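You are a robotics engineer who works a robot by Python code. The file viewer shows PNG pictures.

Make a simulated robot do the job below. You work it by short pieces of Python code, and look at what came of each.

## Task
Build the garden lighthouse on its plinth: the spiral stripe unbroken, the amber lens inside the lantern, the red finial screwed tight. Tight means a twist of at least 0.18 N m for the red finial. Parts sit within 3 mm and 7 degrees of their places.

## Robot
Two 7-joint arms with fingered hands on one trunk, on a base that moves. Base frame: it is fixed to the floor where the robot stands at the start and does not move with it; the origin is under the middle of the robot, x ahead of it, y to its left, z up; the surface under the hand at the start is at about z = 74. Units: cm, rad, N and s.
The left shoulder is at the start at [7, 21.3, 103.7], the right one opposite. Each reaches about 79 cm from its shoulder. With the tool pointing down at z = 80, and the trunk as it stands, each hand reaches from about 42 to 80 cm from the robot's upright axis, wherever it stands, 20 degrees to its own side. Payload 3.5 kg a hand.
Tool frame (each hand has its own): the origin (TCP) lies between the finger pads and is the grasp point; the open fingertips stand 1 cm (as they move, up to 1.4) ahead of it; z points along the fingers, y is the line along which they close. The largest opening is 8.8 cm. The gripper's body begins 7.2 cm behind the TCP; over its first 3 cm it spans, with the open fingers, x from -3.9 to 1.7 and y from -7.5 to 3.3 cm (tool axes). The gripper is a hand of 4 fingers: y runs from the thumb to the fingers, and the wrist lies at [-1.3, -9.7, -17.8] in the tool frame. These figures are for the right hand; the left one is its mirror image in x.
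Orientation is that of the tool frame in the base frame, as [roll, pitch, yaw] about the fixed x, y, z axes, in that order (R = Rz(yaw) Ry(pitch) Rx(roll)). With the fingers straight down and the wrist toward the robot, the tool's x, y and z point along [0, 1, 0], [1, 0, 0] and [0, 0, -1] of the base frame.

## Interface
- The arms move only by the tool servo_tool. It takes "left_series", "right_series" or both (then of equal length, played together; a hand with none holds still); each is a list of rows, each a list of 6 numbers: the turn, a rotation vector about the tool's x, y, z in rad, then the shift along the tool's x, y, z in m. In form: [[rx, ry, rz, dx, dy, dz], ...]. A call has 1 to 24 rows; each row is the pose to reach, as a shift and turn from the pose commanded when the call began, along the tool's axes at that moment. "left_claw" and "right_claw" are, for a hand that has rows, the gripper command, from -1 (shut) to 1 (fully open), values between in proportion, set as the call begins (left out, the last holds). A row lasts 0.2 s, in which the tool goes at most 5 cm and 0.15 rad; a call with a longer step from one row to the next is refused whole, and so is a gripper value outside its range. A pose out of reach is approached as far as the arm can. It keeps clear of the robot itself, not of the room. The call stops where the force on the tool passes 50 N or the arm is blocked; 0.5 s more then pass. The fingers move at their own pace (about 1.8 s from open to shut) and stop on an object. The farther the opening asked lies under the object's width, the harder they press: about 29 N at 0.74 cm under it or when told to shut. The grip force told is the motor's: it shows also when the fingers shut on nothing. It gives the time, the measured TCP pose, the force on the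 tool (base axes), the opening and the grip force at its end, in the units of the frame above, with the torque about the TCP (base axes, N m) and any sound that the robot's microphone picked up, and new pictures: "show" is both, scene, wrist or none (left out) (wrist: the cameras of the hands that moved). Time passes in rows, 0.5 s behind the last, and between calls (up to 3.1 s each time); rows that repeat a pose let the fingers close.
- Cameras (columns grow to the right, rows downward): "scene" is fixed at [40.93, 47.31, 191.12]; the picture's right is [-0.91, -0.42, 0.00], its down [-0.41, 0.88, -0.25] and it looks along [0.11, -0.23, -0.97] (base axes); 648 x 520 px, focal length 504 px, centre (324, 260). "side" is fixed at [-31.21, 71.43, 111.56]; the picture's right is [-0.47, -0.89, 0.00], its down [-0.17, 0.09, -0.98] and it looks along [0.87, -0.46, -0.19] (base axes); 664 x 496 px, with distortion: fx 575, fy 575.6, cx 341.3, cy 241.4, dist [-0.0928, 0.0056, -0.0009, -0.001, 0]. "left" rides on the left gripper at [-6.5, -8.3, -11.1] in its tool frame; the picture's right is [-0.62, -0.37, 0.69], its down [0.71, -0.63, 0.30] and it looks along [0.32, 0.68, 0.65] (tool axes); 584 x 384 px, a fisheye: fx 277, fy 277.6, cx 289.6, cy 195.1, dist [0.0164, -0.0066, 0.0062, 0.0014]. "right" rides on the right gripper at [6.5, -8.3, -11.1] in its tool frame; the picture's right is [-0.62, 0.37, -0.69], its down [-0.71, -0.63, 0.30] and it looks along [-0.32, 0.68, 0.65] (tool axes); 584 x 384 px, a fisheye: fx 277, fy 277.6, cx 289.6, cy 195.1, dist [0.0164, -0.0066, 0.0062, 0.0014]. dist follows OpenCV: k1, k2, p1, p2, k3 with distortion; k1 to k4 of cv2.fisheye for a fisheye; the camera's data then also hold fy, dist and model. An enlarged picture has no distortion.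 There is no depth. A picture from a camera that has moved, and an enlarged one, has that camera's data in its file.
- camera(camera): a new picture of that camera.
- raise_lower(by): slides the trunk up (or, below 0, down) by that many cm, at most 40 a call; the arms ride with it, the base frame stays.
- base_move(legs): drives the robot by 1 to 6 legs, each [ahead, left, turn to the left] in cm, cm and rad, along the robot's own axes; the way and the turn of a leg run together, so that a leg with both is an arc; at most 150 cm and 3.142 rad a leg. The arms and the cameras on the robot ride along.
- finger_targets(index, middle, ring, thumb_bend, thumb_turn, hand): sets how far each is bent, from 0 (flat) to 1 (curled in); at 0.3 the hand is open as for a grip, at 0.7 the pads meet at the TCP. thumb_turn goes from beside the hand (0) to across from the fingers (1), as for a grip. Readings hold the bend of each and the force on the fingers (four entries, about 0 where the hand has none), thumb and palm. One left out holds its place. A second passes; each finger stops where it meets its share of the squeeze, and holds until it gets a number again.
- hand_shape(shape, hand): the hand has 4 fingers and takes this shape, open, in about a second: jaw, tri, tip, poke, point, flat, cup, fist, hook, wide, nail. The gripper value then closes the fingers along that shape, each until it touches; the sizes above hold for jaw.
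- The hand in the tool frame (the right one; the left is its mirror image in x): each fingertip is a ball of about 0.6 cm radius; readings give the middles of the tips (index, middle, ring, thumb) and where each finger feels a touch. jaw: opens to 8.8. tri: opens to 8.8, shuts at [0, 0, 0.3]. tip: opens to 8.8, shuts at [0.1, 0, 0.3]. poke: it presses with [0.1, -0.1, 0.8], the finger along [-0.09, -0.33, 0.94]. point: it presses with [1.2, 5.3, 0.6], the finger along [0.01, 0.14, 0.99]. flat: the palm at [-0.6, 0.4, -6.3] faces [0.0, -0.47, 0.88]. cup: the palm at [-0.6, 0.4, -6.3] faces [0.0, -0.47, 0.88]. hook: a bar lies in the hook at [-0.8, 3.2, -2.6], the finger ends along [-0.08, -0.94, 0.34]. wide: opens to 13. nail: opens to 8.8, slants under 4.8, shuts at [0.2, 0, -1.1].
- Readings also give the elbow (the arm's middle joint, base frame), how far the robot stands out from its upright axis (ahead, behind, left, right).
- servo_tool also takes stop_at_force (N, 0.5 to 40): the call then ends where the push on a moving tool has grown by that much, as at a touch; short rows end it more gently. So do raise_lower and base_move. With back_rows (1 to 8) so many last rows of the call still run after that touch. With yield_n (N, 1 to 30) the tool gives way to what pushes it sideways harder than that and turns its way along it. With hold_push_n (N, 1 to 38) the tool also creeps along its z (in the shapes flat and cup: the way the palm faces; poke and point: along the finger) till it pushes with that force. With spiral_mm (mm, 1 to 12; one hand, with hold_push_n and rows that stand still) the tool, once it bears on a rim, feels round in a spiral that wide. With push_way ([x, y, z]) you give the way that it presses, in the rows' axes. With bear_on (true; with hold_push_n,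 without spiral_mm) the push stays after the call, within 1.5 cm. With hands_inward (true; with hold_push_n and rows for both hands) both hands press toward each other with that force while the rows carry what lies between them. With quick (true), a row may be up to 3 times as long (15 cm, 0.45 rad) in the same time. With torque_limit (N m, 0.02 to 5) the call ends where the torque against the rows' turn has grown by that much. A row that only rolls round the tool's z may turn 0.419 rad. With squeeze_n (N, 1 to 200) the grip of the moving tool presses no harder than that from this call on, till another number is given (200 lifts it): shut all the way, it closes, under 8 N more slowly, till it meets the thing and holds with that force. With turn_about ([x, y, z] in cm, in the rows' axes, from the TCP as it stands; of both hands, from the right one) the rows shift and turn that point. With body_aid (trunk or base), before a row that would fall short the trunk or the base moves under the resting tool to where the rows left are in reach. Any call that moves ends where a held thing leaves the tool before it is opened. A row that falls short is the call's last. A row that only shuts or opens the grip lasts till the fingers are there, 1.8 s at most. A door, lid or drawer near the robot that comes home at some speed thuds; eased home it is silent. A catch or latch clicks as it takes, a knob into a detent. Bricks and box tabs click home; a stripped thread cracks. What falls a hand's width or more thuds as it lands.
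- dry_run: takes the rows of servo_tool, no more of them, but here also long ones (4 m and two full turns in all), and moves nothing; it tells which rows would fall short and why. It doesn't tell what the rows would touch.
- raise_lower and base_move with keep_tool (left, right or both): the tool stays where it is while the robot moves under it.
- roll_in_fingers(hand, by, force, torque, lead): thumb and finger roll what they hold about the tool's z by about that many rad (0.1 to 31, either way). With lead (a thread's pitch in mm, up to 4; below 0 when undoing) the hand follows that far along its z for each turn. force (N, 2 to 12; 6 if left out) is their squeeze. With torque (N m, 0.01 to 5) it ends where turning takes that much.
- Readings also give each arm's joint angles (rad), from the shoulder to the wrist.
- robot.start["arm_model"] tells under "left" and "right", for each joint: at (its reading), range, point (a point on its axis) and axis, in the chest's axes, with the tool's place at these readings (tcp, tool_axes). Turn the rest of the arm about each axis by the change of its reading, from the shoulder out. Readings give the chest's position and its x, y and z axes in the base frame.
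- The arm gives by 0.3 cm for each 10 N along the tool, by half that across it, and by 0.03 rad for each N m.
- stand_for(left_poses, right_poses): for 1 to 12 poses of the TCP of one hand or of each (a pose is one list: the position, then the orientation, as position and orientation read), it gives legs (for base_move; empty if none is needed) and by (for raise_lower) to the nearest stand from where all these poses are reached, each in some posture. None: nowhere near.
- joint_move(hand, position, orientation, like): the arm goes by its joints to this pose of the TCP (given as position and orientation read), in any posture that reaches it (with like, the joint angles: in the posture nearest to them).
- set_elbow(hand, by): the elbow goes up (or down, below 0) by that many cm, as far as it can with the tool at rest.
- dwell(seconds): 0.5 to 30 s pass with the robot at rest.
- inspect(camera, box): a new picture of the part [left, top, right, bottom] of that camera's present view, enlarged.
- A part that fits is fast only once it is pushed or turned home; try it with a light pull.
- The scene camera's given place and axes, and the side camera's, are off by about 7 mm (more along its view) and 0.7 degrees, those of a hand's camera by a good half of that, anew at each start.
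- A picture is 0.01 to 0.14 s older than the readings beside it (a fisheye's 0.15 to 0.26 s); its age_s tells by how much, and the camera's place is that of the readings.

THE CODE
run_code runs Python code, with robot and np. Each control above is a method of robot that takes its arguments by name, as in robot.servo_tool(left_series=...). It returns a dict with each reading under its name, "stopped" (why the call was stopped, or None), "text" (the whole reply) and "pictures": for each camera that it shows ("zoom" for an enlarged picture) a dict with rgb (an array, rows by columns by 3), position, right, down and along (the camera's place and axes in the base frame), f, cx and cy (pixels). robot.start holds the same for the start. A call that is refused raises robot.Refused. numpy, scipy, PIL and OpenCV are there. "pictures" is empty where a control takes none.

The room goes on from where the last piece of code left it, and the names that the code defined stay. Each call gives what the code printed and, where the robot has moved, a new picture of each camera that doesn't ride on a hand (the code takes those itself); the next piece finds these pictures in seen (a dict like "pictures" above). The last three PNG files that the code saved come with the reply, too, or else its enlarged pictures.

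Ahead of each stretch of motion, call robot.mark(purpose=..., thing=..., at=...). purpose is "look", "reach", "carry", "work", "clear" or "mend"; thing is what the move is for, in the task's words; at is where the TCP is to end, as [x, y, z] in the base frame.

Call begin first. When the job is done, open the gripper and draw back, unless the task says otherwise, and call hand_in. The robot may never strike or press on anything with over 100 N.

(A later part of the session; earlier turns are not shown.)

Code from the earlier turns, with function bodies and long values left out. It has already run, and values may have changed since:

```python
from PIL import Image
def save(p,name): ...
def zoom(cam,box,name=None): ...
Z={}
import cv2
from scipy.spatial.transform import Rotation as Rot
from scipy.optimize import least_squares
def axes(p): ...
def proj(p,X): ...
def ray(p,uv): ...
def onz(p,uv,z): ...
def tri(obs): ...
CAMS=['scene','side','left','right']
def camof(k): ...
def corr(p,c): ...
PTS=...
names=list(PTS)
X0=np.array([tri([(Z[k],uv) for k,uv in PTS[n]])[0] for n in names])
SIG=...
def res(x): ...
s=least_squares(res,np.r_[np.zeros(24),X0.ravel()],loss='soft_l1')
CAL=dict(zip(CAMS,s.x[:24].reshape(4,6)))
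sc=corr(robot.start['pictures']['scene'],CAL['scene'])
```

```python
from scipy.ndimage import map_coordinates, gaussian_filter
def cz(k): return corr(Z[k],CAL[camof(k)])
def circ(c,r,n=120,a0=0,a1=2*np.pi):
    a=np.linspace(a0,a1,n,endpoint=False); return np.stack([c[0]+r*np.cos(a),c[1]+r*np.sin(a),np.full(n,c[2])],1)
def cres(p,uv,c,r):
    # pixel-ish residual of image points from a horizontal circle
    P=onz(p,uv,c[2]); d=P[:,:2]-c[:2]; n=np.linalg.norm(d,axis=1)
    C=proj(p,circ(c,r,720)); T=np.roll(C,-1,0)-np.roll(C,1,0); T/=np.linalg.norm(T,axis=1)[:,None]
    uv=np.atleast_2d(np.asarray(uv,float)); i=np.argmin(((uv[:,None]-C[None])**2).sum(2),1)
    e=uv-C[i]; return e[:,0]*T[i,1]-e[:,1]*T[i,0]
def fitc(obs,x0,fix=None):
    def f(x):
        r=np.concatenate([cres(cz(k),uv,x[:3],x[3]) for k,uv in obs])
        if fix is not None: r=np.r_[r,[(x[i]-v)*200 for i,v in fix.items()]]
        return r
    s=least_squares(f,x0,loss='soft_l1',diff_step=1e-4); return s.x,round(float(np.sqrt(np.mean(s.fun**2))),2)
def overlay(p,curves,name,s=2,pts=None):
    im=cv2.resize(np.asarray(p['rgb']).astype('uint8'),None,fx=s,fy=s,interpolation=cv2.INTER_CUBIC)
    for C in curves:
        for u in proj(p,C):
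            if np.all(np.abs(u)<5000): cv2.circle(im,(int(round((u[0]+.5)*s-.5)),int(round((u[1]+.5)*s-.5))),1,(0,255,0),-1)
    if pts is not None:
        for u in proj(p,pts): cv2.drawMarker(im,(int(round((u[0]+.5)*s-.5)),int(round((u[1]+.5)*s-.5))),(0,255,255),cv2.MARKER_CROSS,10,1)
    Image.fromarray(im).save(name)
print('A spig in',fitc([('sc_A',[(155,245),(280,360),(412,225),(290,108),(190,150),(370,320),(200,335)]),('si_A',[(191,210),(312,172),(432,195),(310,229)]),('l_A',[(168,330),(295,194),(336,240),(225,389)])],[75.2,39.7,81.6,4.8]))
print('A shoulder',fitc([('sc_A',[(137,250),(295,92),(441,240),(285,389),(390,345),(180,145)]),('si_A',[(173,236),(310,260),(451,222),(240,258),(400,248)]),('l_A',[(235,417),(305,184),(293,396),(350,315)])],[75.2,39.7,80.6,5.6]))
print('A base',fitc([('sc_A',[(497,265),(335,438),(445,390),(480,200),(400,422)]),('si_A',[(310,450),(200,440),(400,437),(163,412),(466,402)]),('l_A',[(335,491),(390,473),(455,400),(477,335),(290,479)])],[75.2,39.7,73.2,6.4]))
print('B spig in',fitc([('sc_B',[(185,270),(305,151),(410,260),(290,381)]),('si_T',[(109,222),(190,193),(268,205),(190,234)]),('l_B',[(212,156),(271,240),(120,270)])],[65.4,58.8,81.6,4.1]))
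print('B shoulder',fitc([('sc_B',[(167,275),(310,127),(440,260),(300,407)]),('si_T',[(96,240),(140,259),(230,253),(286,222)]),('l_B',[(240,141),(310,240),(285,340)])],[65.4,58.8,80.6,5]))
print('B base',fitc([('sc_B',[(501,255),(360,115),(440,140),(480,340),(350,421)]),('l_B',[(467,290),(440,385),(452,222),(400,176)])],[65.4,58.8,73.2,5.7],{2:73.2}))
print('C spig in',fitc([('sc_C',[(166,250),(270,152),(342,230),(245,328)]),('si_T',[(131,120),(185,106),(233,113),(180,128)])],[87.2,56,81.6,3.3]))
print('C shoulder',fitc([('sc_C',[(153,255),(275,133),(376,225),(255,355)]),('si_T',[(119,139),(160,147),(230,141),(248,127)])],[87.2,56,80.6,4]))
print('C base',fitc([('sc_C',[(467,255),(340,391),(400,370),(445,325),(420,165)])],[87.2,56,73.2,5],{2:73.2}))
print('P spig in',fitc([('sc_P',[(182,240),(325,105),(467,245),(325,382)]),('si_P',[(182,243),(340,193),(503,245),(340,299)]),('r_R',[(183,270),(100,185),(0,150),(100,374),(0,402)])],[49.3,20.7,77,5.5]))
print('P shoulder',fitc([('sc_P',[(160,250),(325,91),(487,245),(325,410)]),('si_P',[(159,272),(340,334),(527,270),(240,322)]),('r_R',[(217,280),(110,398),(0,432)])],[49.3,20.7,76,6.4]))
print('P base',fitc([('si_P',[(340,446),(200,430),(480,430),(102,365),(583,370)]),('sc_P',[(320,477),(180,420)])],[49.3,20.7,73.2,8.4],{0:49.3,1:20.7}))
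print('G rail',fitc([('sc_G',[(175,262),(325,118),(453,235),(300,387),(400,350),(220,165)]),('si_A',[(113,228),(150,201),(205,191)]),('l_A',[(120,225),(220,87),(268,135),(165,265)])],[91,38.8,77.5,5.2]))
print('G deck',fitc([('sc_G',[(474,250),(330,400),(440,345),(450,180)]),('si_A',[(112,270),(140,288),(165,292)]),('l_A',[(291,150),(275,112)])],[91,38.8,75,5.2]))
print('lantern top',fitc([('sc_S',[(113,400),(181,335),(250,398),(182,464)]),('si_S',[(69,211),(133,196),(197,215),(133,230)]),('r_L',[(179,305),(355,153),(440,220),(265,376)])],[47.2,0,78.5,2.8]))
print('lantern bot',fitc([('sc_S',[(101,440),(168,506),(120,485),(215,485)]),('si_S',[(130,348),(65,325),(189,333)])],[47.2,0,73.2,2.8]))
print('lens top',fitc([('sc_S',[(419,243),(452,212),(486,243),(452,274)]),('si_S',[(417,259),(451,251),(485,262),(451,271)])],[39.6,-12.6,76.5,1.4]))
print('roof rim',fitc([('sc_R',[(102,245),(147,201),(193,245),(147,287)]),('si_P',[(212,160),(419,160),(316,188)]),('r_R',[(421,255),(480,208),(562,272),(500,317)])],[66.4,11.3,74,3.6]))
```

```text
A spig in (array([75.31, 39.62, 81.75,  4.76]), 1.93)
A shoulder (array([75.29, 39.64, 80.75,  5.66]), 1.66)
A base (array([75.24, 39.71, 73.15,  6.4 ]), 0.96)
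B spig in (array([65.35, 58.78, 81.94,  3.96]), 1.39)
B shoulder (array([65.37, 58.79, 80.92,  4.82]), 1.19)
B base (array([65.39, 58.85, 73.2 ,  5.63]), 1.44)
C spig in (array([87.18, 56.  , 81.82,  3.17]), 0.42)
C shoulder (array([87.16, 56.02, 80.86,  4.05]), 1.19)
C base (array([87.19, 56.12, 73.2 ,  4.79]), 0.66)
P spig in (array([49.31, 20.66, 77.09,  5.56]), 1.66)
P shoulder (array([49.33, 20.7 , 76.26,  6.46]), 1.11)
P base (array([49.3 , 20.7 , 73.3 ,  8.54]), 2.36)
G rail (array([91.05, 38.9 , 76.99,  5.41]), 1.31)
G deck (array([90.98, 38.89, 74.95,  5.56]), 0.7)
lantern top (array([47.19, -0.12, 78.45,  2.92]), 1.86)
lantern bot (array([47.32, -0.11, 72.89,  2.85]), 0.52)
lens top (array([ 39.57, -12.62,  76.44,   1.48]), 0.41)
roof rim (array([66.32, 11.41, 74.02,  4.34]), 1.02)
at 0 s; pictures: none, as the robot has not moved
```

```python
ZT=73.2
SEC={'A':dict(c=np.array([75.28,39.66]),r0=6.4,r1=5.62,h=7.6),'B':dict(c=np.array([65.37,58.81]),r0=5.62,r1=4.82,h=7.65),'C':dict(c=np.array([87.17,56.04]),r0=4.82,r1=4.03,h=7.65)}
def unwrap(p,S,z0=ZT,W=1080,H=150):
    a=np.radians(np.linspace(0,360,W,endpoint=False)); t=np.linspace(1.12,-0.05,H)
    A,T=np.meshgrid(a,t); r=S['r0']+(S['r1']-S['r0'])*T
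    X=np.stack([S['c'][0]+r*np.cos(A),S['c'][1]+r*np.sin(A),z0+S['h']*T],-1)
    uv=proj(p,X.reshape(-1,3)).reshape(H,W,2).astype('float32')
    im=cv2.remap(np.asarray(p['rgb']).astype('uint8'),uv[...,0],uv[...,1],cv2.INTER_LINEAR)
    N=np.stack([np.cos(A),np.sin(A),np.full_like(A,0.105)],-1); V=p['position']-X; V/=np.linalg.norm(V,axis=-1)[...,None]
    im[(N*V).sum(-1)<0.03]=(0,0,90); return im
def ruler(W=1080):
    im=np.full((22,W,3),255,'uint8')
    for d in range(0,360,10):
        x=int(d*W/360); cv2.line(im,(x,14 if d%30 else 8),(x,22),(0,0,0),1)
        if d%30==0: cv2.putText(im,str(d),(x+2,11),0,0.4,(0,0,0),1)
    return im
Z['si_B']=zoom('side',[95,285,185,375]); Z['si_C']=zoom('side',[95,255,185,335])
for n,ks,f in [('A',['sc_A','si_A','l_A','r_A'],'z1.png'),('B',['sc_B','si_B','l_B'],'z2.png'),('C',['sc_C','si_C','l_A','r_A'],'z3.png')]:
    L=[]
    for k in ks: L+=[ruler(),unwrap(cz(k),SEC[n])]
    Image.fromarray(np.vstack(L)).save(f)
```

```text
at 0 s; pictures: z1.png, z2.png, z3.png
```

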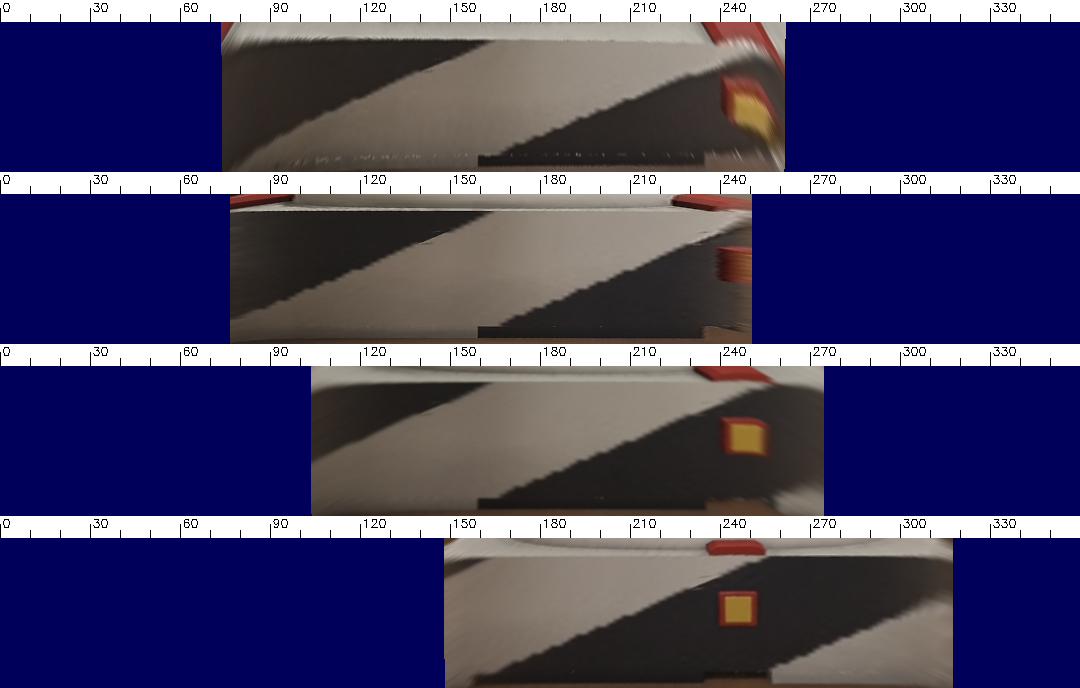

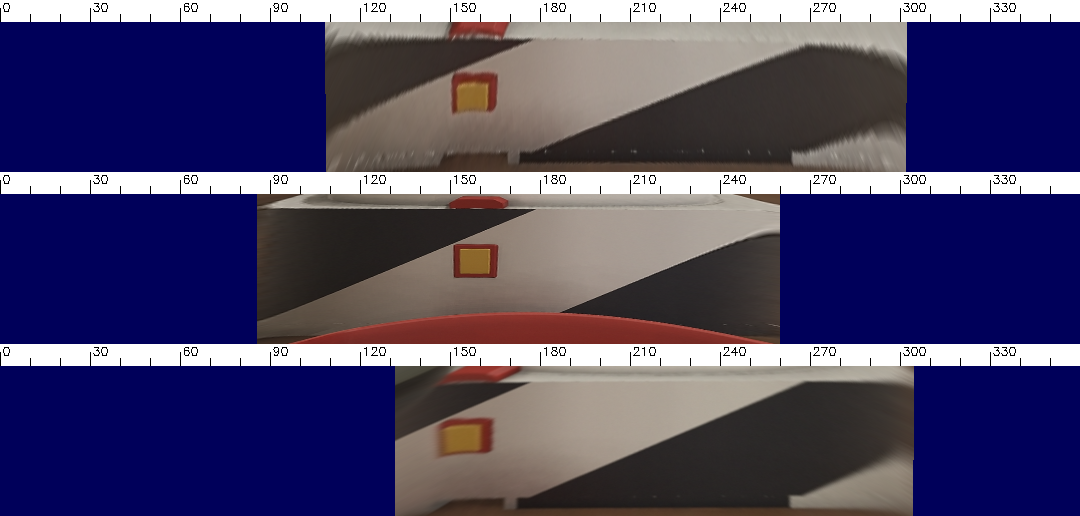

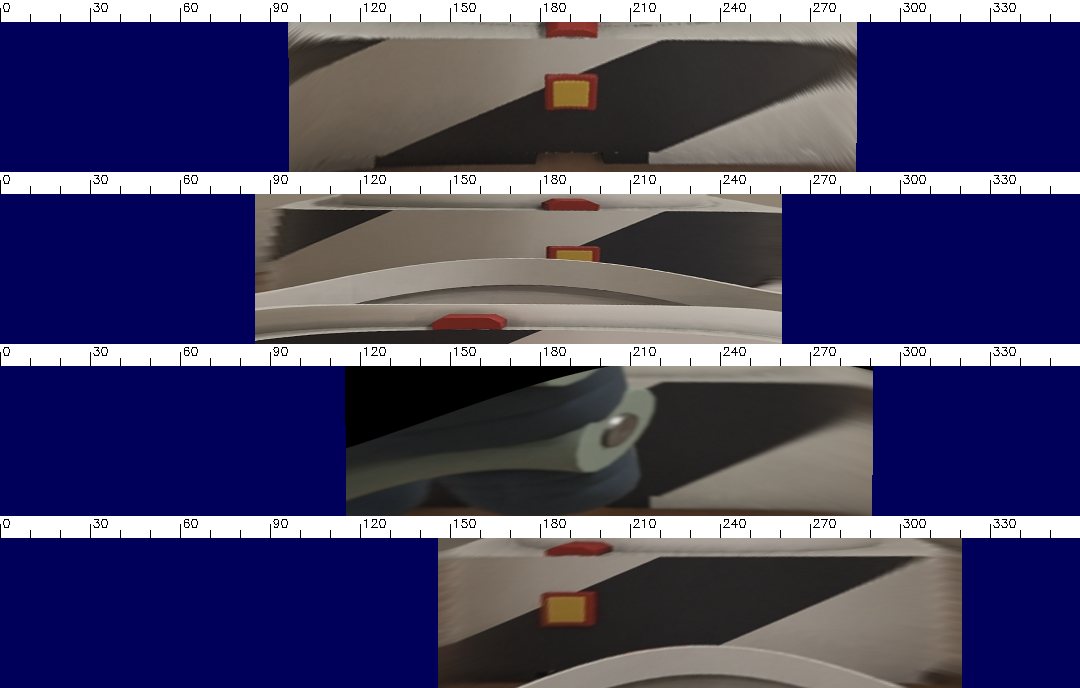

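```python
Z['si_G']=zoom('side',[180,265,240,320],'z1.png')
Z['l_G']=zoom('left',[272,92,332,150],'z2.png')
Z['r_G']=zoom('right',[112,-32,172,22],'z3.png') if False else None
try:
    Z['r_G']=zoom('right',[112,0,172,22],'z3.png')
except Exception as e: print(e)
```

```text
at 0 s; pictures: z1.png, z2.png, z3.png
```

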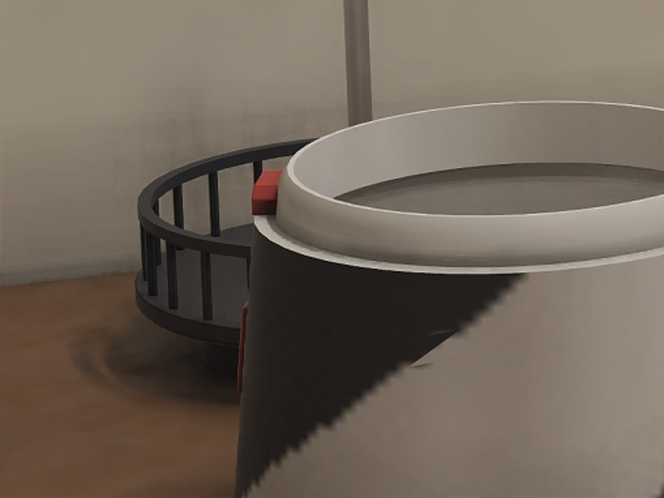

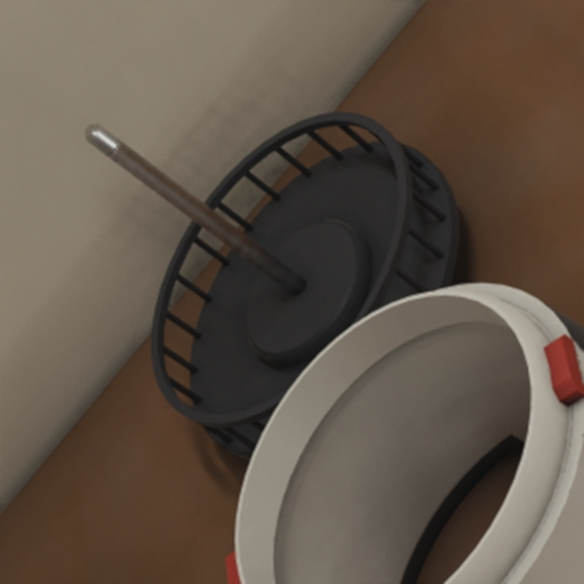

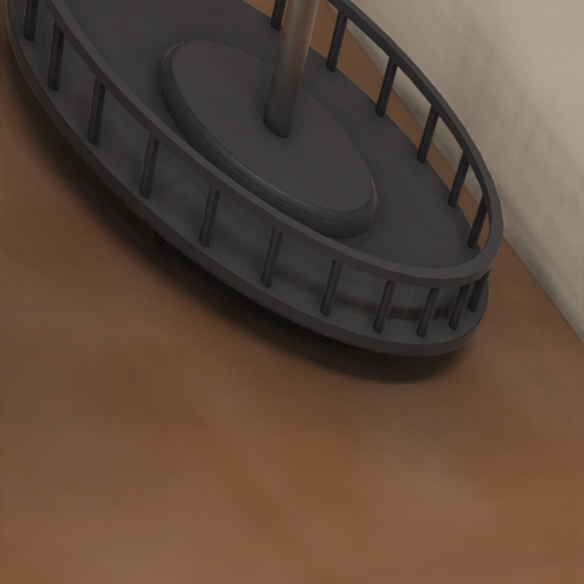

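```python
Z['sc_F']=zoom('scene',[270,330,648,520],'z1.png')
Z['si_F']=zoom('side',[400,60,600,330],'z2.png')
Z['sc_T']=zoom('scene',[260,0,500,190],'z3.png')
```

```text
at 0 s; pictures: z1.png, z2.png, z3.png
```

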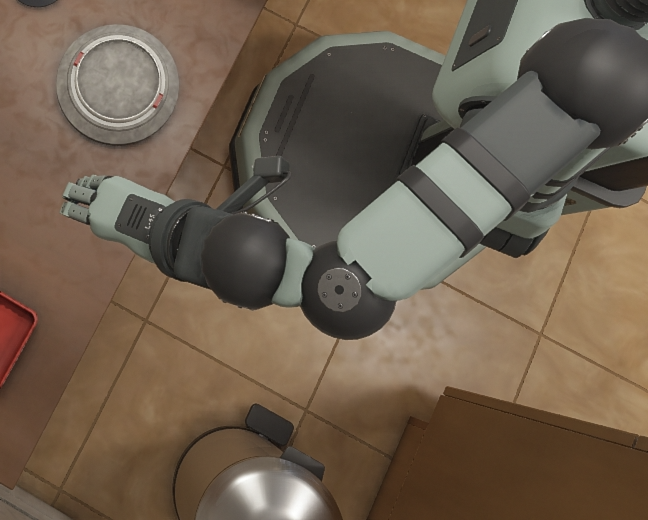

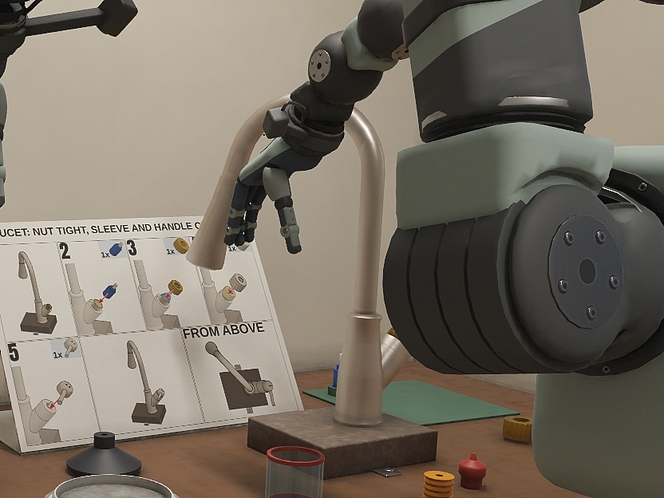

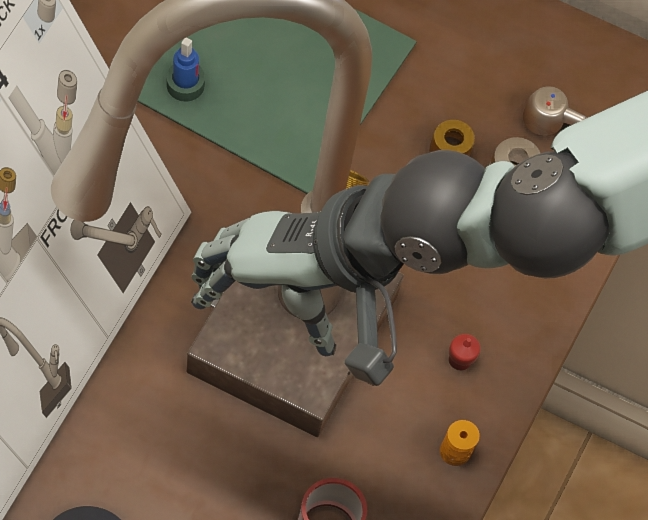

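```python
print('spout end',tri([(cz('sc_T'),(80,200)),(cz('si_F'),(203,264))]))
print('arch top',tri([(cz('sc_T'),(255,2)),(cz('si_F'),(305,100))]))
print('column',tri([(cz('sc_T'),(352,70)),(cz('si_F'),(372,170))]))
print('pedal',onz(cz('sc_F'),[(252,404),(293,425),(178,480),(220,428)],2))
print('bin top',onz(cz('sc_F'),[(270,457),(200,505),(338,505)],40))
for z in (0,40,70): print('cab',z,onz(cz('sc_F'),[(447,387),(648,435),(412,418),(370,520)],z))
for z in (5,20,30): print('base',z,onz(cz('sc_F'),[(232,140),(236,185),(250,100),(290,60),(385,32)],z))
si=corr(robot.start['pictures']['side'],CAL['side'])
print('table edge from side',onz(si,[(55,452),(640,331),(60,309)],73.2))
print('poster corners',onz(sc,[(248,210),(331,79),(182,176)],73.2))
print('poster top',tri([(sc,(166,131)),(si,(305,180))]))
AM=robot.start['arm_model']
def fk(side,q):
    m=AM[side]; T=np.eye(4); pts=[]
    for i in range(7):
        a=np.array(m['axis'][i]);p=np.array(m['point'][i]);R=Rot.from_rotvec(a/np.linalg.norm(a)*(q[i]-m['at'][i])).as_matrix()
        pts.append(T[:3,:3]@p+T[:3,3])
        M=np.eye(4);M[:3,:3]=R;M[:3,3]=p-R@p;T=T@M
    return T[:3,:3]@np.array(m['tcp'])+T[:3,3],T[:3,:3]@np.array(m['tool_axes']).T,np.array(pts)
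for s_ in ('left','right'):
    p,R,pts=fk(s_,AM[s_]['at']); print(p,R,np.linalg.norm(np.diff(pts,axis=0),axis=1))
def Rdown(yaw,tilt=0,side_tilt=0):
    # yaw: direction of tool y in the base frame; tilt>0: fingers lean ahead along tool y
    R0=np.array([[0,1,0],[1,0,0],[0,0,-1.]]).T
    return Rot.from_euler('z',yaw,degrees=True).as_matrix()@R0@Rot.from_euler('x',-tilt,degrees=True).as_matrix()@Rot.from_euler('y',side_tilt,degrees=True).as_matrix()
def pose6(p,R): return [float(v) for v in p]+[float(v) for v in Rot.from_matrix(R).as_euler('xyz')]
print(robot.stand_for(left_poses=[pose6([91,38.9,82],Rdown(0)),pose6([87.2,56,78],Rdown(20)),pose6([49.3,20.7,82],Rdown(-20))]))
```

```text
spout end (array([75.49, -8.83, 94.6 ]), [0.0431865993015194, 0.043967431923113504])
arch top (array([ 64.42, -14.99, 114.97]), [0.3291627597401237, 0.32923301049374865])
column (array([ 58.07, -19.61, 106.86]), [0.09125261487083838, 0.09151508900477279])
pedal [[ 1.01 54.07  2.  ]
 [-8.16 54.22  2.  ]
 [ 8.93 73.81  2.  ]
 [ 5.15 61.15  2.  ]]
bin top [[ 3.21 58.93 40.  ]
 [10.63 70.35 40.  ]
 [-9.4  60.88 40.  ]]
cab 0 [[-35.02  33.6    0.  ]
 [-75.77  24.71   0.  ]
 [-30.51  42.47   0.  ]
 [-29.54  64.32   0.  ]]
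cab 40 [[-19.17  36.45  40.  ]
 [-51.39  29.42  40.  ]
 [-15.6   43.46  40.  ]
 [-14.83  60.74  40.  ]]
cab 70 [[ -7.27  38.59  70.  ]
 [-33.1   32.96  70.  ]
 [ -4.41  44.21  70.  ]
 [ -3.8   58.06  70.  ]]
base 5 [[ 26.57   5.82   5.  ]
 [ 21.95  14.47   5.  ]
 [ 26.48  -4.09   5.  ]
 [ 21.96 -16.32   5.  ]
 [  5.1  -31.51   5.  ]]
base 20 [[ 27.71   9.16  20.  ]
 [ 23.46  17.11  20.  ]
 [ 27.63   0.05  20.  ]
 [ 23.47 -11.2   20.  ]
 [  7.98 -25.16  20.  ]]
base 30 [[ 28.47  11.38  30.  ]
 [ 24.47  18.87  30.  ]
 [ 28.4    2.8   30.  ]
 [ 24.48  -7.79  30.  ]
 [  9.89 -20.93  30.  ]]
table edge from side [[ 39.41  73.41  73.2 ]
 [ 32.81 -28.03  73.2 ]
 [101.6   70.56  73.2 ]]
poster corners [[ 75.61  17.3   73.2 ]
 [ 72.61 -24.67  73.2 ]
 [ 94.78  16.37  73.2 ]]
poster top (array([90.36, 16.32, 99.57]), [0.15323247631528022, 0.15347469970013508])
[39.83 38.94  3.76] [[-0.  1.  0.]
 [ 1.  0.  0.]
 [ 0.  0. -1.]] [ 6.75  8.86 20.85 22.35  7.23  5.5 ]
[55.59 -2.82 -3.08] [[-0.  1.  0.]
 [ 1.  0.  0.]
 [ 0.  0. -1.]] [ 6.75  8.86 20.85 22.34  7.23  5.5 ]
{'stopped': None, 'text': 'legs: [[37.5, 15.0, 0.0]]\nby: 20.0', 'legs': [[37.5, 15.0, 0.0]], 'by': 20.0, 'pictures': {}}
at 0 s; pictures: scene, side
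```

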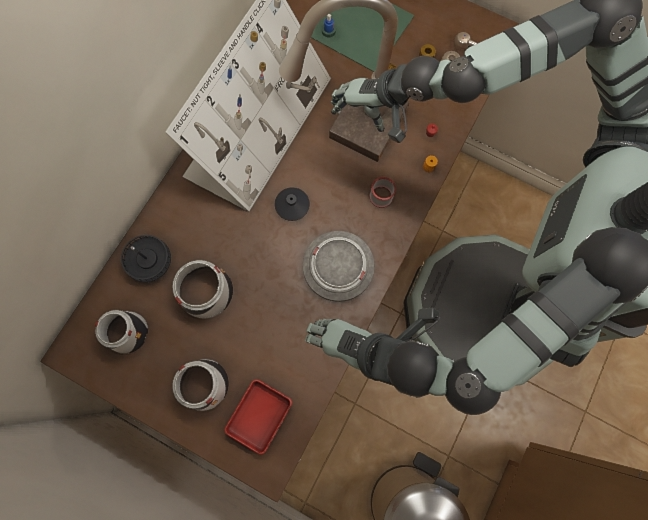

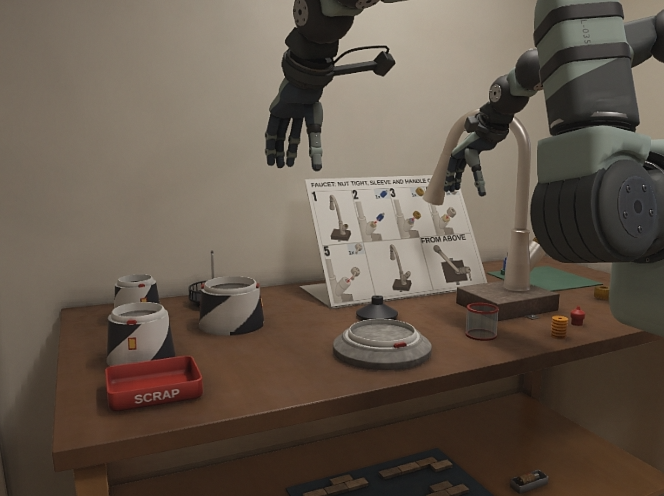

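```python
E=onz(cz('sc_T'),[(545,0),(648,40)],73.2); print('right edge',E)
Z['si_U']=zoom('side',[440,330,664,496],'z1.png')
for z in (15,20,25,30,35,40): print(z,onz(si,[(525,397),(600,430),(660,465)],z))
def chestT(b,dz):
    R=Rot.from_euler('z',b[2],degrees=True).as_matrix(); return R,np.array([b[0],b[1],103.68+dz])+R@np.array([0.3,0,0])
def ik(side,p,R,b,dz,q0=None):
    Rc,pc=chestT(b,dz); pl=Rc.T@(np.array(p)-pc); Rl=Rc.T@R
    rg=np.array(AM[side]['range']); qa=np.array(AM[side]['at'] if q0 is None else q0); mid=rg.mean(1); hw=(rg[:,1]-rg[:,0])/2
    def f(q):
        P,Q,_=fk(side,q); return np.r_[(P-pl),30*Rot.from_matrix(Q@Rl.T).as_rotvec(),0.15*((q-mid)/hw)**3]
    s=least_squares(f,np.clip(qa,rg[:,0]+.06,rg[:,1]-.06),bounds=(rg[:,0]+.05,rg[:,1]-.05),max_nfev=40)
    _,_,pts=fk(side,s.x)
    return round(float(np.linalg.norm(s.fun[:6])),2),s.x,(Rc@pts.T).T+pc
jobs=[('A',[75.3,39.7,78],25),('PA',[49.3,20.7,81],-44),('B',[65.4,58.8,78],5),('PB',[49.3,20.7,89],22),('C',[87.2,56,78],22),('PC',[49.3,20.7,96],8),('G',[91,38.9,82.5],10),('PG',[49.3,20.7,109],-15)]
for b,dz in [((8,15,-30),0),((8,15,-30),12),((8,18,-45),5)]:
    print(b,dz)
    for n,p,y in jobs:
        e,q,pts=ik('left',p,Rdown(y),b,dz); print('  ',n,e,q,'elbow',pts[3])
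```

```text
right edge [[ 50.38 -62.56  73.2 ]
 [ 39.15 -62.56  73.2 ]]
15 [[107.68 -78.39  15.  ]
 [ 77.37 -82.15  15.  ]
 [ 54.09 -80.25  15.  ]]
20 [[100.49 -70.62  20.  ]
 [ 71.74 -74.19  20.  ]
 [ 49.68 -72.38  20.  ]]
25 [[ 93.29 -62.85  25.  ]
 [ 66.12 -66.22  25.  ]
 [ 45.26 -64.51  25.  ]]
30 [[ 86.09 -55.08  30.  ]
 [ 60.5  -58.26  30.  ]
 [ 40.85 -56.65  30.  ]]
35 [[ 78.89 -47.31  35.  ]
 [ 54.87 -50.29  35.  ]
 [ 36.43 -48.78  35.  ]]
40 [[ 71.69 -39.54  40.  ]
 [ 49.25 -42.33  40.  ]
 [ 32.02 -40.91  40.  ]]
(8, 15, -30) 0
   A 0.0 [ 2.14  0.21 -0.78  1.72 -0.25  0.11  0.56] elbow [ 50.43  24.24 117.33]
   PA 4.81 [ 2.11 -0.21 -1.06  2.46 -1.42  0.29 -0.88] elbow [ 45.33  13.78 117.7 ]
   B 0.0 [ 2.28  0.77 -1.28  1.61 -0.93  0.16 -0.29] elbow [ 49.09  41.72 115.66]
   PB 4.54 [ 2.57  0.48  0.87  2.46  1.42 -0.22  0.99] elbow [ 44.52  31.74 125.69]
   C 0.0 [ 1.72  0.93 -0.23  0.45 -0.13 -0.56  0.1 ] elbow [ 51.73  42.   103.51]
   PC 8.83 [ 2.92 -0.35 -0.48  2.46 -0.27 -0.07  0.43] elbow [ 27.76  17.76 130.63]
   G 0.0 [ 1.86  0.56 -0.61  0.63 -0.4  -0.48  0.47] elbow [ 53.82  32.86 108.3 ]
   PG 9.64 [ 2.92 -0.35 -1.27  2.02 -1.29 -0.65  0.16] elbow [ 27.07  19.7  131.49]
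(8, 15, -30) 12
   A 0.0 [ 1.83  0.35 -0.55  1.54 -0.09  0.25  0.61] elbow [ 53.73  26.32 120.52]
   PA 0.0 [ 2.09  0.69 -0.29  2.46 -0.68  0.75 -1.4 ] elbow [ 52.28  36.43 124.36]
   B 0.0 [ 1.97  1.   -0.86  1.43 -0.76  0.27 -0.35] elbow [ 49.56  45.55 119.48]
   PB 3.28 [2.07 0.32 0.73 2.46 1.42 0.28 1.36] elbow [ 51.04  23.18 127.56]
   C 2.06 [ 1.17  0.91  0.35  0.2   0.   -0.46 -0.06] elbow [ 50.24  41.24 105.94]
   PC 6.15 [2.34 0.59 0.86 2.46 1.42 0.12 0.79] elbow [ 49.12  32.58 132.3 ]
   G 0.07 [ 1.37  0.66  0.1   0.22  0.   -0.55  0.04] elbow [ 53.07  34.17 108.36]
   PG 6.96 [ 2.92 -0.35 -0.88  2.46 -0.77 -0.19 -0.15] elbow [ 27.62  18.82 143.1 ]
(8, 18, -45) 5
   A 0.0 [ 1.92  0.38 -1.01  1.79 -0.44  0.33  0.68] elbow [ 55.27  19.39 116.41]
   PA 5.9 [ 1.97  0.35 -0.98  2.46 -1.42  0.45 -1.24] elbow [ 54.61  18.78 117.86]
   B 0.0 [ 2.25  1.1  -1.49  1.57 -1.07  0.32 -0.32] elbow [ 53.51  41.47 115.45]
   PB 7.81 [ 2.44  0.56  0.64  2.46  1.42 -0.1   1.16] elbow [ 51.11  25.03 127.01]
   C 0.0 [ 1.79  1.18 -0.55  0.64 -0.32 -0.32  0.29] elbow [ 54.83  40.54 108.5 ]
   PC 8.91 [ 2.92 -0.35 -0.47  2.46 -0.07 -0.24  0.62] elbow [ 27.79  15.53 135.62]
   G 0.0 [ 1.87  0.73 -0.9   0.89 -0.52 -0.19  0.57] elbow [ 57.26  29.02 113.16]
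   PG 8.67 [ 2.92 -0.35 -1.52  2.46 -1.01 -0.49 -0.28] elbow [ 27.24  18.17 136.69]
at 0 s; pictures: z1.png
```

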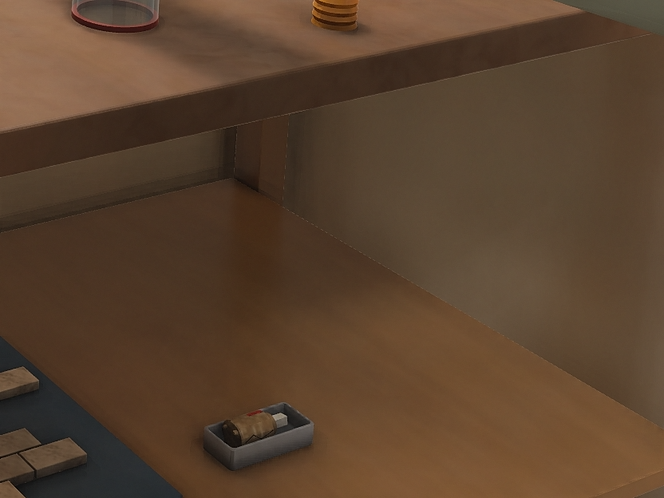

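```python
import time
for s_ in ('left','right'):
    AM[s_]['ax']=np.array(AM[s_]['axis'])/np.linalg.norm(AM[s_]['axis'],axis=1)[:,None]; AM[s_]['pt']=np.array(AM[s_]['point']); AM[s_]['rg']=np.array(AM[s_]['range'])
    AM[s_]['K']=[np.array([[0,-a[2],a[1]],[a[2],0,-a[0]],[-a[1],a[0],0]]) for a in AM[s_]['ax']]
def fkj(side,q):
    m=AM[side]; R=np.eye(3); t=np.zeros(3); P=np.zeros((7,3)); A=np.zeros((7,3))
    for i in range(7):
        P[i]=R@m['pt'][i]+t; A[i]=R@m['ax'][i]; d=q[i]-m['at'][i]; K=m['K'][i]
        R=R@(np.eye(3)+np.sin(d)*K+(1-np.cos(d))*K@K); t=P[i]-R@m['pt'][i]
    p=R@np.array(m['tcp'])+t
    return p,R@np.array(m['tool_axes']).T,P,np.vstack([np.cross(A,p-P).T,30*A.T])
def ik(side,p,R,b,dz,q0=None,mg=0.1,it=40):
    Rc,pc=chestT(b,dz); pl=Rc.T@(np.array(p)-pc); Rl=Rc.T@R
    rg=AM[side]['rg']; lo=rg[:,0]+mg; hi=rg[:,1]-mg; q=np.clip(np.array(AM[side]['at'] if q0 is None else q0),lo,hi); mid=rg.mean(1); hw=(hi-lo)/2
    for k in range(it):
        P,Q,pts,J=fkj(side,q); e=np.r_[pl-P,30*cv2.Rodrigues(Rl@Q.T)[0].ravel()]
        w=np.ones(7); g=-0.08*((q-mid)/hw)**5*(k<it-8)
        for _ in range(2):
            Jw=J*w; Ji=Jw.T@np.linalg.inv(Jw@Jw.T+4*np.eye(6)); dq=Ji@e+w*(g-Ji@(Jw@g))
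            w[((q<=lo+1e-6)&(dq<0))|((q>=hi-1e-6)&(dq>0))]=0
        dq*=min(1,0.3/max(np.abs(dq).max(),1e-9)); q=np.clip(q+dq,lo,hi)
    P,Q,pts,J=fkj(side,q); e=np.r_[pl-P,30*cv2.Rodrigues(Rl@Q.T)[0].ravel()]
    return round(float(np.linalg.norm(e)),2),q,(Rc@pts.T).T+pc
t=time.time()
for b in [(13,24,-15),(11,24,-22),(13,26,-12)]:
    print(b,'shoulder',chestT(b,0)[1]+chestT(b,0)[0]@np.array([6.7,21.3,0]))
    for n,p in [('A',[75.3,39.7,78]),('B',[65.4,58.8,78]),('C',[87.2,56,78]),('G',[91,38.9,82.5]),('PA',[49.3,20.7,82]),('PB',[49.3,20.7,90]),('PC',[49.3,20.7,98]),('PG',[49.3,20.7,110])]:
        for dz in ((0,10) if n[0]!='P' else (0,10,22)):
            ok=[y for y in range(-90,91,15) if ik('left',p,Rdown(y),b,dz,it=25)[0]<0.3]
            print('  ',n,dz,ok)
print(time.time()-t)
```

```text
(13, 24, -15) shoulder [ 25.27  42.76 103.68]
   A 0 [-90, -75, -60, -45, -30, -15, 0, 15, 30, 45, 60, 75, 90]
   A 10 [-90, -75, -60, -45, -30, -15, 0, 15, 30, 45, 60, 75, 90]
   B 0 [-90, -75, -60, -45, -30, -15, 0, 15, 30, 45, 60, 75, 90]
   B 10 [-90, -75, -60, -45, -30, -15, 0, 15, 30, 45, 60, 75, 90]
   C 0 [-30, -15, 0, 15, 30, 45, 60, 75]
   C 10 [-15, 0, 15, 30, 45, 60]
   G 0 [-30, -15, 0, 15, 30, 45]
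   G 10 [-15, 0, 15, 30]
   PA 0 [-90, -75, 15, 30, 45, 60, 75, 90]
   PA 10 [-90, -75, -60, -45, -30, -15, 0, 15]
   PA 22 [-90, -75, -60, -45, -30, -15, 0, 15]
   PB 0 [-90, 15, 30, 45, 60, 75, 90]
   PB 10 [-90, -75, 0, 15, 30, 45, 60, 75, 90]
   PB 22 [-90, -75, -60, -45, -30, -15, 0, 15]
   PC 0 [-15, 0, 15, 30, 45, 60]
   PC 10 [-90, -75, 15, 30, 45, 60, 75, 90]
   PC 22 [-90, -75, -60, 0, 15, 30, 45, 60, 75, 90]
   PG 0 []
   PG 10 [-15, 0, 15, 30, 45, 60]
   PG 22 [-90, -75, 15, 30, 45, 60, 75, 90]
(11, 24, -22) shoulder [ 25.47  41.13 103.68]
   A 0 [-90, -75, -60, -45, -30, -15, 0, 15, 30, 45, 60, 75, 90]
   A 10 [-90, -75, -60, -45, -30, -15, 0, 15, 30, 45, 60, 75, 90]
   B 0 [-90, -75, -60, -45, -30, -15, 0, 15, 30, 45, 60, 75, 90]
   B 10 [-90, -75, -60, -45, -30, -15, 0, 15, 30, 45, 60, 75, 90]
   C 0 [-30, -15, 0, 15, 30, 45, 60, 75]
   C 10 [-15, 0, 15, 30, 45, 60]
   G 0 [-30, -15, 0, 15, 30, 45]
   G 10 [-30, -15, 0, 15, 30]
   PA 0 [-90, 15, 30, 45, 60, 75, 90]
   PA 10 [-90, -75, -60, -15, 0, 15, 30, 45, 60, 75, 90]
   PA 22 [-90, -75, -60, -45, -30, -15, 0, 15, 30, 45, 60, 75, 90]
   PB 0 [-90, 15, 30, 45, 60, 75, 90]
   PB 10 [-90, 15, 30, 45, 60, 75, 90]
   PB 22 [-90, -75, -60, -45, -30, -15, 0, 15, 30, 45, 60, 75, 90]
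   PC 0 [0, 15, 30, 45, 60, 75, 90]
   PC 10 [-90, 15, 30, 45, 60, 75, 90]
   PC 22 [-90, -75, 0, 15, 30, 45, 60, 75, 90]
   PG 0 []
   PG 10 [0, 15, 30, 45, 60, 75]
   PG 22 [-90, 15, 30, 45, 60, 75, 90]
(13, 26, -12) shoulder [ 24.28  45.38 103.68]
   A 0 [-90, -75, -60, -45, -30, -15, 0, 15, 30, 45, 60, 75, 90]
   A 10 [-90, -75, -60, -45, -30, -15, 0, 15, 30, 45, 60, 75, 90]
   B 0 [-90, -75, -60, -45, -30, -15, 0, 15, 30, 45, 60, 75, 90]
   B 10 [-90, -75, -60, -45, -30, -15, 0, 15, 30, 45, 60, 75, 90]
   C 0 [-30, -15, 0, 15, 30, 45, 60]
   C 10 [-15, 0, 15, 30, 45]
   G 0 [-30, -15, 0, 15, 30]
   G 10 [-15, 0, 15]
   PA 0 [-90, -75, -60, -15, 0, 15, 30]
   PA 10 [-90, -75, -60, -45, -30, -15, 0]
   PA 22 [-90, -75, -60, -45, -30, -15, 0]
   PB 0 [-90, -75, -15, 0, 15, 30, 45]
   PB 10 [-90, -75, -60, -45, -30, -15, 0, 15, 30]
   PB 22 [-90, -75, -60, -45, -30, -15, 0]
   PC 0 [-30, -15, 0, 15, 30, 45]
   PC 10 [-90, -75, -60, -15, 0, 15, 30, 45]
   PC 22 [-90, -75, -60, -45, -30, -15, 0, 15]
   PG 0 []
   PG 10 [-30, -15, 0, 15, 30, 45]
   PG 22 [-90, -75, -60, -15, 0, 15, 30, 45]
16.43870711326599
at 0 s; pictures: none, as the robot has not moved
```

```python
def manifold(side,p,R,b,dz,q0=None,n=60,step=0.1):
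    Rc,pc=chestT(b,dz); pl=Rc.T@(np.array(p)-pc); Rl=Rc.T@R; rg=AM[side]['rg']
    def solve(q,it):
        for k in range(it):
            P,Q,pts,J=fkj(side,q); e=np.r_[pl-P,30*cv2.Rodrigues(Rl@Q.T)[0].ravel()]
            if np.linalg.norm(e)<0.03: return q,J,pts,True
            dq=J.T@np.linalg.solve(J@J.T+1.0*np.eye(6),e); q=q+dq*min(1,0.3/np.abs(dq).max())
        return q,J,pts,False
    sg=1 if side=='left' else -1
    q,J,pts,ok=solve(np.array([1.9,0.4,-0.7*sg,1.6,-0.4*sg,0.1,0.]) if q0 is None else np.array(q0),60)
    if not ok: return []
    out=[]
    for d in (1,-1):
        qq=q.copy(); JJ=J; v0=None
        for i in range(n//2):
            v=np.linalg.svd(JJ)[2][-1]
            v=v*d*np.sign(v[2]) if v0 is None else v*np.sign(v@v0); v0=v
            qq,JJ,pts,ok=solve(qq+step*1.5*v,6)
            if not ok: break
            out.append((float(np.minimum(qq-rg[:,0],rg[:,1]-qq).min()),qq.copy(),Rc@pts[3]+pc))
    return out
def best(side,p,R,b,dz):
    o=manifold(side,p,R,b,dz)
    return max(o,key=lambda t:t[0]) if o else (-9,None,None)
t=time.time()
for b in [(13,25,-12),(11,25,-3)]:
    print(b,'shoulder',chestT(b,0)[1]+chestT(b,0)[0]@np.array([6.7,21.3,0]))
    ys=[-60,-40,-20,0,20,40]
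    for n,p in [('PA',[49.3,20.7,82]),('PB',[49.3,20.7,90]),('PC',[49.3,20.7,98]),('PG',[49.3,20.7,110])]:
        for dz in (0,10,22):
            print('  ',n,dz,np.array([best('left',p,Rdown(y),b,dz)[0] for y in ys]))
print(time.time()-t)
```

```text
(13, 25, -12) shoulder [ 24.28  44.38 103.68]
   PA 0 [0.11 0.06 0.08 0.16 0.14 0.11]
   PA 10 [0.24 0.2  0.22 0.13 0.05 0.03]
   PA 22 [ 0.53  0.48  0.53  0.14  0.04 -0.02]
   PB 0 [0.11 0.06 0.08 0.16 0.26 0.16]
   PB 10 [0.12 0.07 0.09 0.18 0.14 0.07]
   PB 22 [0.33 0.3  0.3  0.12 0.03 0.  ]
   PC 0 [0.21 0.17 0.18 0.24 0.18 0.15]
   PC 10 [0.1  0.05 0.07 0.15 0.23 0.16]
   PC 22 [0.17 0.13 0.15 0.17 0.09 0.04]
   PG 0 [ 0.37  0.25  0.15  0.05 -0.01 -0.07]
   PG 10 [0.25 0.2  0.22 0.22 0.15 0.1 ]
   PG 22 [0.1  0.05 0.07 0.15 0.23 0.16]
(11, 25, -3) shoulder [ 19.11  45.9  103.68]
   PA 0 [0.32 0.27 0.28 0.22 0.11 0.  ]
   PA 10 [ 0.44  0.39  0.36  0.14  0.03 -0.04]
   PA 22 [ 0.71  0.65  0.68  0.47  0.04 -0.06]
   PB 0 [0.32 0.27 0.28 0.32 0.18 0.08]
   PB 10 [ 0.34  0.28  0.29  0.2   0.07 -0.01]
   PB 22 [ 0.51  0.47  0.38  0.15  0.01 -0.07]
   PC 0 [0.41 0.36 0.36 0.3  0.2  0.1 ]
   PC 10 [0.32 0.26 0.26 0.31 0.17 0.05]
   PC 22 [ 0.38  0.33  0.33  0.15  0.05 -0.05]
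   PG 0 [ 0.42  0.33  0.25  0.13  0.05 -0.02]
   PG 10 [0.44 0.39 0.35 0.28 0.19 0.11]
   PG 22 [0.32 0.26 0.26 0.31 0.17 0.05]
12.392570495605469
at 0 s; pictures: none, as the robot has not moved
```

```python
for box,nm in [([500,280,570,350],'z1.png'),([430,300,540,384],'z2.png')]:
    try:
        p=zoom('left',box,nm); Z['l_F'+nm[1]]=p; print({a:b for a,b in p.items() if a!='rgb'})
        print(proj(cz('l_F'+nm[1]),[[-19,36.4,40],[-7.3,38.6,70],[-35,33.6,0],[1,54,2]]))
    except Exception as e: print(e)
```

```text
{'position': array([ 31.89,  32.55, 118.18]), 'right': array([-0.37, -0.62, -0.69]), 'down': array([-0.63,  0.71, -0.31]), 'along': array([ 0.68,  0.32, -0.65]), 'f': 333.4, 'cx': -131.1, 'cy': -131.1, 'age_s': 0.209}
[[1190.05  963.61]
 [2030.23 1995.97]
 [ 962.83  683.39]
 [ 290.66  246.4 ]]
{'position': array([ 31.89,  32.55, 118.18]), 'right': array([-0.37, -0.62, -0.69]), 'down': array([-0.63,  0.71, -0.31]), 'along': array([ 0.68,  0.32, -0.65]), 'f': 581.5, 'cx': -339.1, 'cy': -181.9, 'age_s': 0.209}
[[1965.18 1727.45]
 [3430.58 3528.03]
 [1568.88 1238.69]
 [ 396.52  476.52]]
at 0 s; pictures: z1.png, z2.png
```

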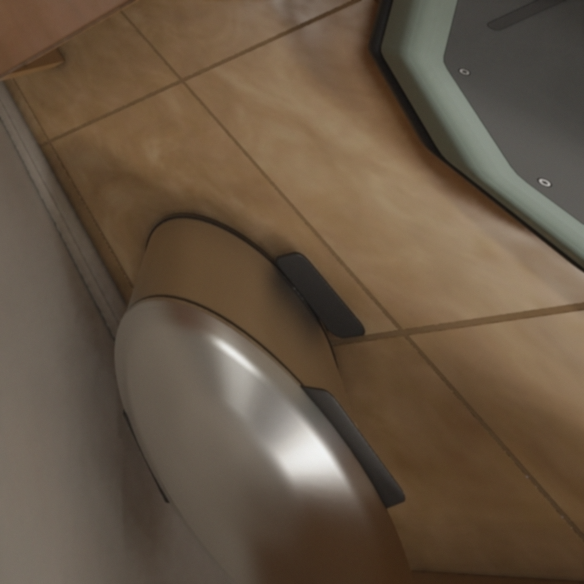

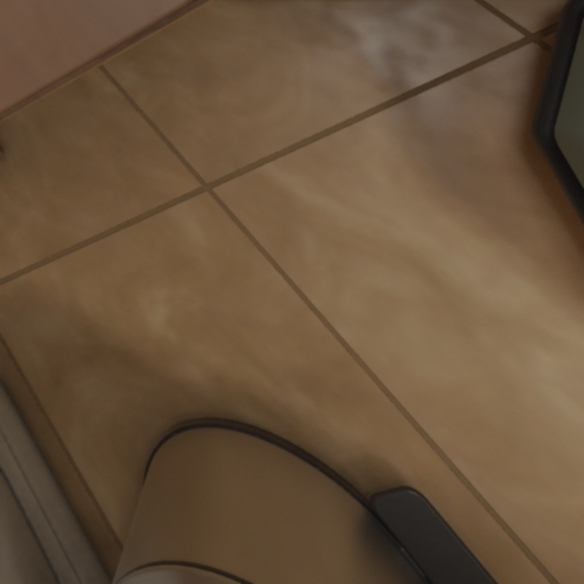

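```python
p=cz('l_F1')
print('bin tab',tri([(p,(328,391)),(cz('sc_F'),(289,446))]),tri([(p,(404,499)),(cz('sc_F'),(325,466))]))
print('floor edge at bottom',onz(p,[(420,570),(580,578)],0))
print('leg',onz(p,[(62,64),(5,80)],0))
print('base outline',onz(p,[(371,47),(432,150),(584,268)],6))
print('base screw',tri([(p,(464,72)),(cz('sc_F'),(272,190))]))
for box,nm in [([545,345,584,384],'z1.png')]:
    try:
        p=zoom('left',box,nm); Z['l_F3']=p; print({a:b for a,b in p.items() if a!='rgb'})
        print(proj(cz('l_F3'),[[-19,36.4,40],[-7.3,38.6,70],[-35,33.6,0],[-30.5,42.5,0],[-15.6,43.5,40]]))
    except Exception as e: print(e)
```

```text
bin tab (array([-0.6 , 56.32, 34.4 ]), [0.18433646176264468, 0.18430090139210353]) (array([-6.78, 56.57, 35.77]), [0.12285883920906433, 0.12277187933274583])
floor edge at bottom [[-28.84  71.37   0.  ]
 [-29.7   54.68   0.  ]]
leg [[41.59 68.93  0.  ]
 [45.97 86.94  0.  ]]
base outline [[19.1  18.5   6.  ]
 [ 6.29 25.82  6.  ]
 [-7.   25.63  6.  ]]
base screw (array([25.21, 26.29, 80.33]), [0.09513955973416131, 0.09509259774969321])
{'position': array([ 31.89,  32.55, 118.18]), 'right': array([-0.37, -0.62, -0.69]), 'down': array([-0.63,  0.71, -0.31]), 'along': array([ 0.68,  0.32, -0.65]), 'f': 460.3, 'cx': -403.3, 'cy': -403.3, 'age_s': 0.209}
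[[1420.71 1108.09]
 [2580.68 2533.38]
 [1107.01  721.2 ]
 [ 786.64  589.96]
 [ 931.55  859.69]]
at 0 s; pictures: z1.png
```

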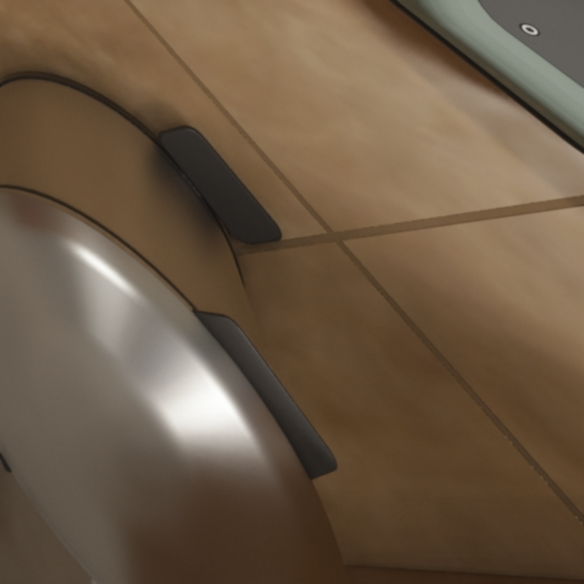

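```python
p=cz('si_U')
for z in (22,26,30,34): print(z,onz(p,[(233,178),(258,192),(283,206),(664,425),(617,496),(664,477),(0,231)],z)[:,:2].tolist().__repr__()[:0],onz(p,[(233,178),(258,192),(283,206),(664,425),(617,496),(664,477),(0,231)],z)[:,:2].ravel())
print(onz(sc,[(440,240),(470,130),(400,310),(490,95)],73.2))
b=(10.5,23,-21)
for n,pp,ys in [('lens',[39.6,-12.6,75],[-60,-30,0,30,60]),('fin',[42.8,-21.6,75],[-60,-30,0,30,60]),('lant',[47.2,0,77],[-60,-30,0,30,60]),('roof',[66.3,11.4,76],[-60,-30,0,30,60]),('top',[49.3,20.7,101],[-30,0,30,60,90]),('top2',[49.3,20.7,113],[-30,0,30,60,90]),('park',[40,-10,98],[-30,0,30,60,90])]:
    for dz in (0,10,20):
        print(n,dz,np.array([best('right',pp,Rdown(y),b,dz)[0] for y in ys]))
```

```text
22  [100.86 -69.47  96.66 -69.36  92.62 -69.25  44.93 -67.15  40.68 -53.65  40.33 -59.76 103.63 -35.62]
26  [ 94.96 -63.16  90.95 -63.06  87.09 -62.95  41.53 -60.95  37.47 -48.06  37.14 -53.89  97.6  -30.83]
30  [ 89.05 -56.86  85.23 -56.76  81.55 -56.66  38.14 -54.75  34.26 -42.46  33.95 -48.02  91.58 -26.05]
34  [ 83.15 -50.56  79.52 -50.46  76.02 -50.37  34.74 -48.55  31.05 -36.87  30.76 -42.15  85.55 -21.26]
[[ 29.76   4.15  73.2 ]
 [ 33.91 -26.54  73.2 ]
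 [ 31.8   24.09  73.2 ]
 [ 32.85 -38.23  73.2 ]]
lens 0 [0.15 0.09 0.15 0.33 0.54]
lens 10 [0.37 0.32 0.37 0.53 0.71]
lens 20 [0.59 0.6  0.67 0.82 0.99]
fin 0 [0.39 0.38 0.48 0.68 0.84]
fin 10 [0.58 0.55 0.66 0.85 1.07]
fin 20 [0.78 0.83 0.95 1.14 1.06]
lant 0 [0.24 0.29 0.25 0.36 0.54]
lant 10 [0.18 0.35 0.44 0.53 0.71]
lant 20 [0.18 0.72 0.68 0.78 0.94]
roof 0 [-0.21  0.22  0.4   0.5   0.39]
roof 10 [-0.18  0.25  0.4   0.45  0.28]
roof 20 [-9.   -0.12  0.29  0.24 -9.  ]
top 0 [0.1  0.34 0.53 0.61 0.55]
top 10 [0.04 0.27 0.49 0.61 0.56]
top 20 [-0.06  0.18  0.46  0.6   0.55]
top2 0 [0.02 0.21 0.37 0.51 0.46]
top2 10 [0.11 0.34 0.52 0.61 0.54]
top2 20 [0.05 0.28 0.51 0.61 0.56]
park 0 [0.09 0.14 0.3  0.43 0.44]
park 10 [-0.04  0.02  0.2   0.41  0.6 ]
park 20 [0.01 0.07 0.24 0.45 0.62]
at 0 s; pictures: none, as the robot has not moved
```

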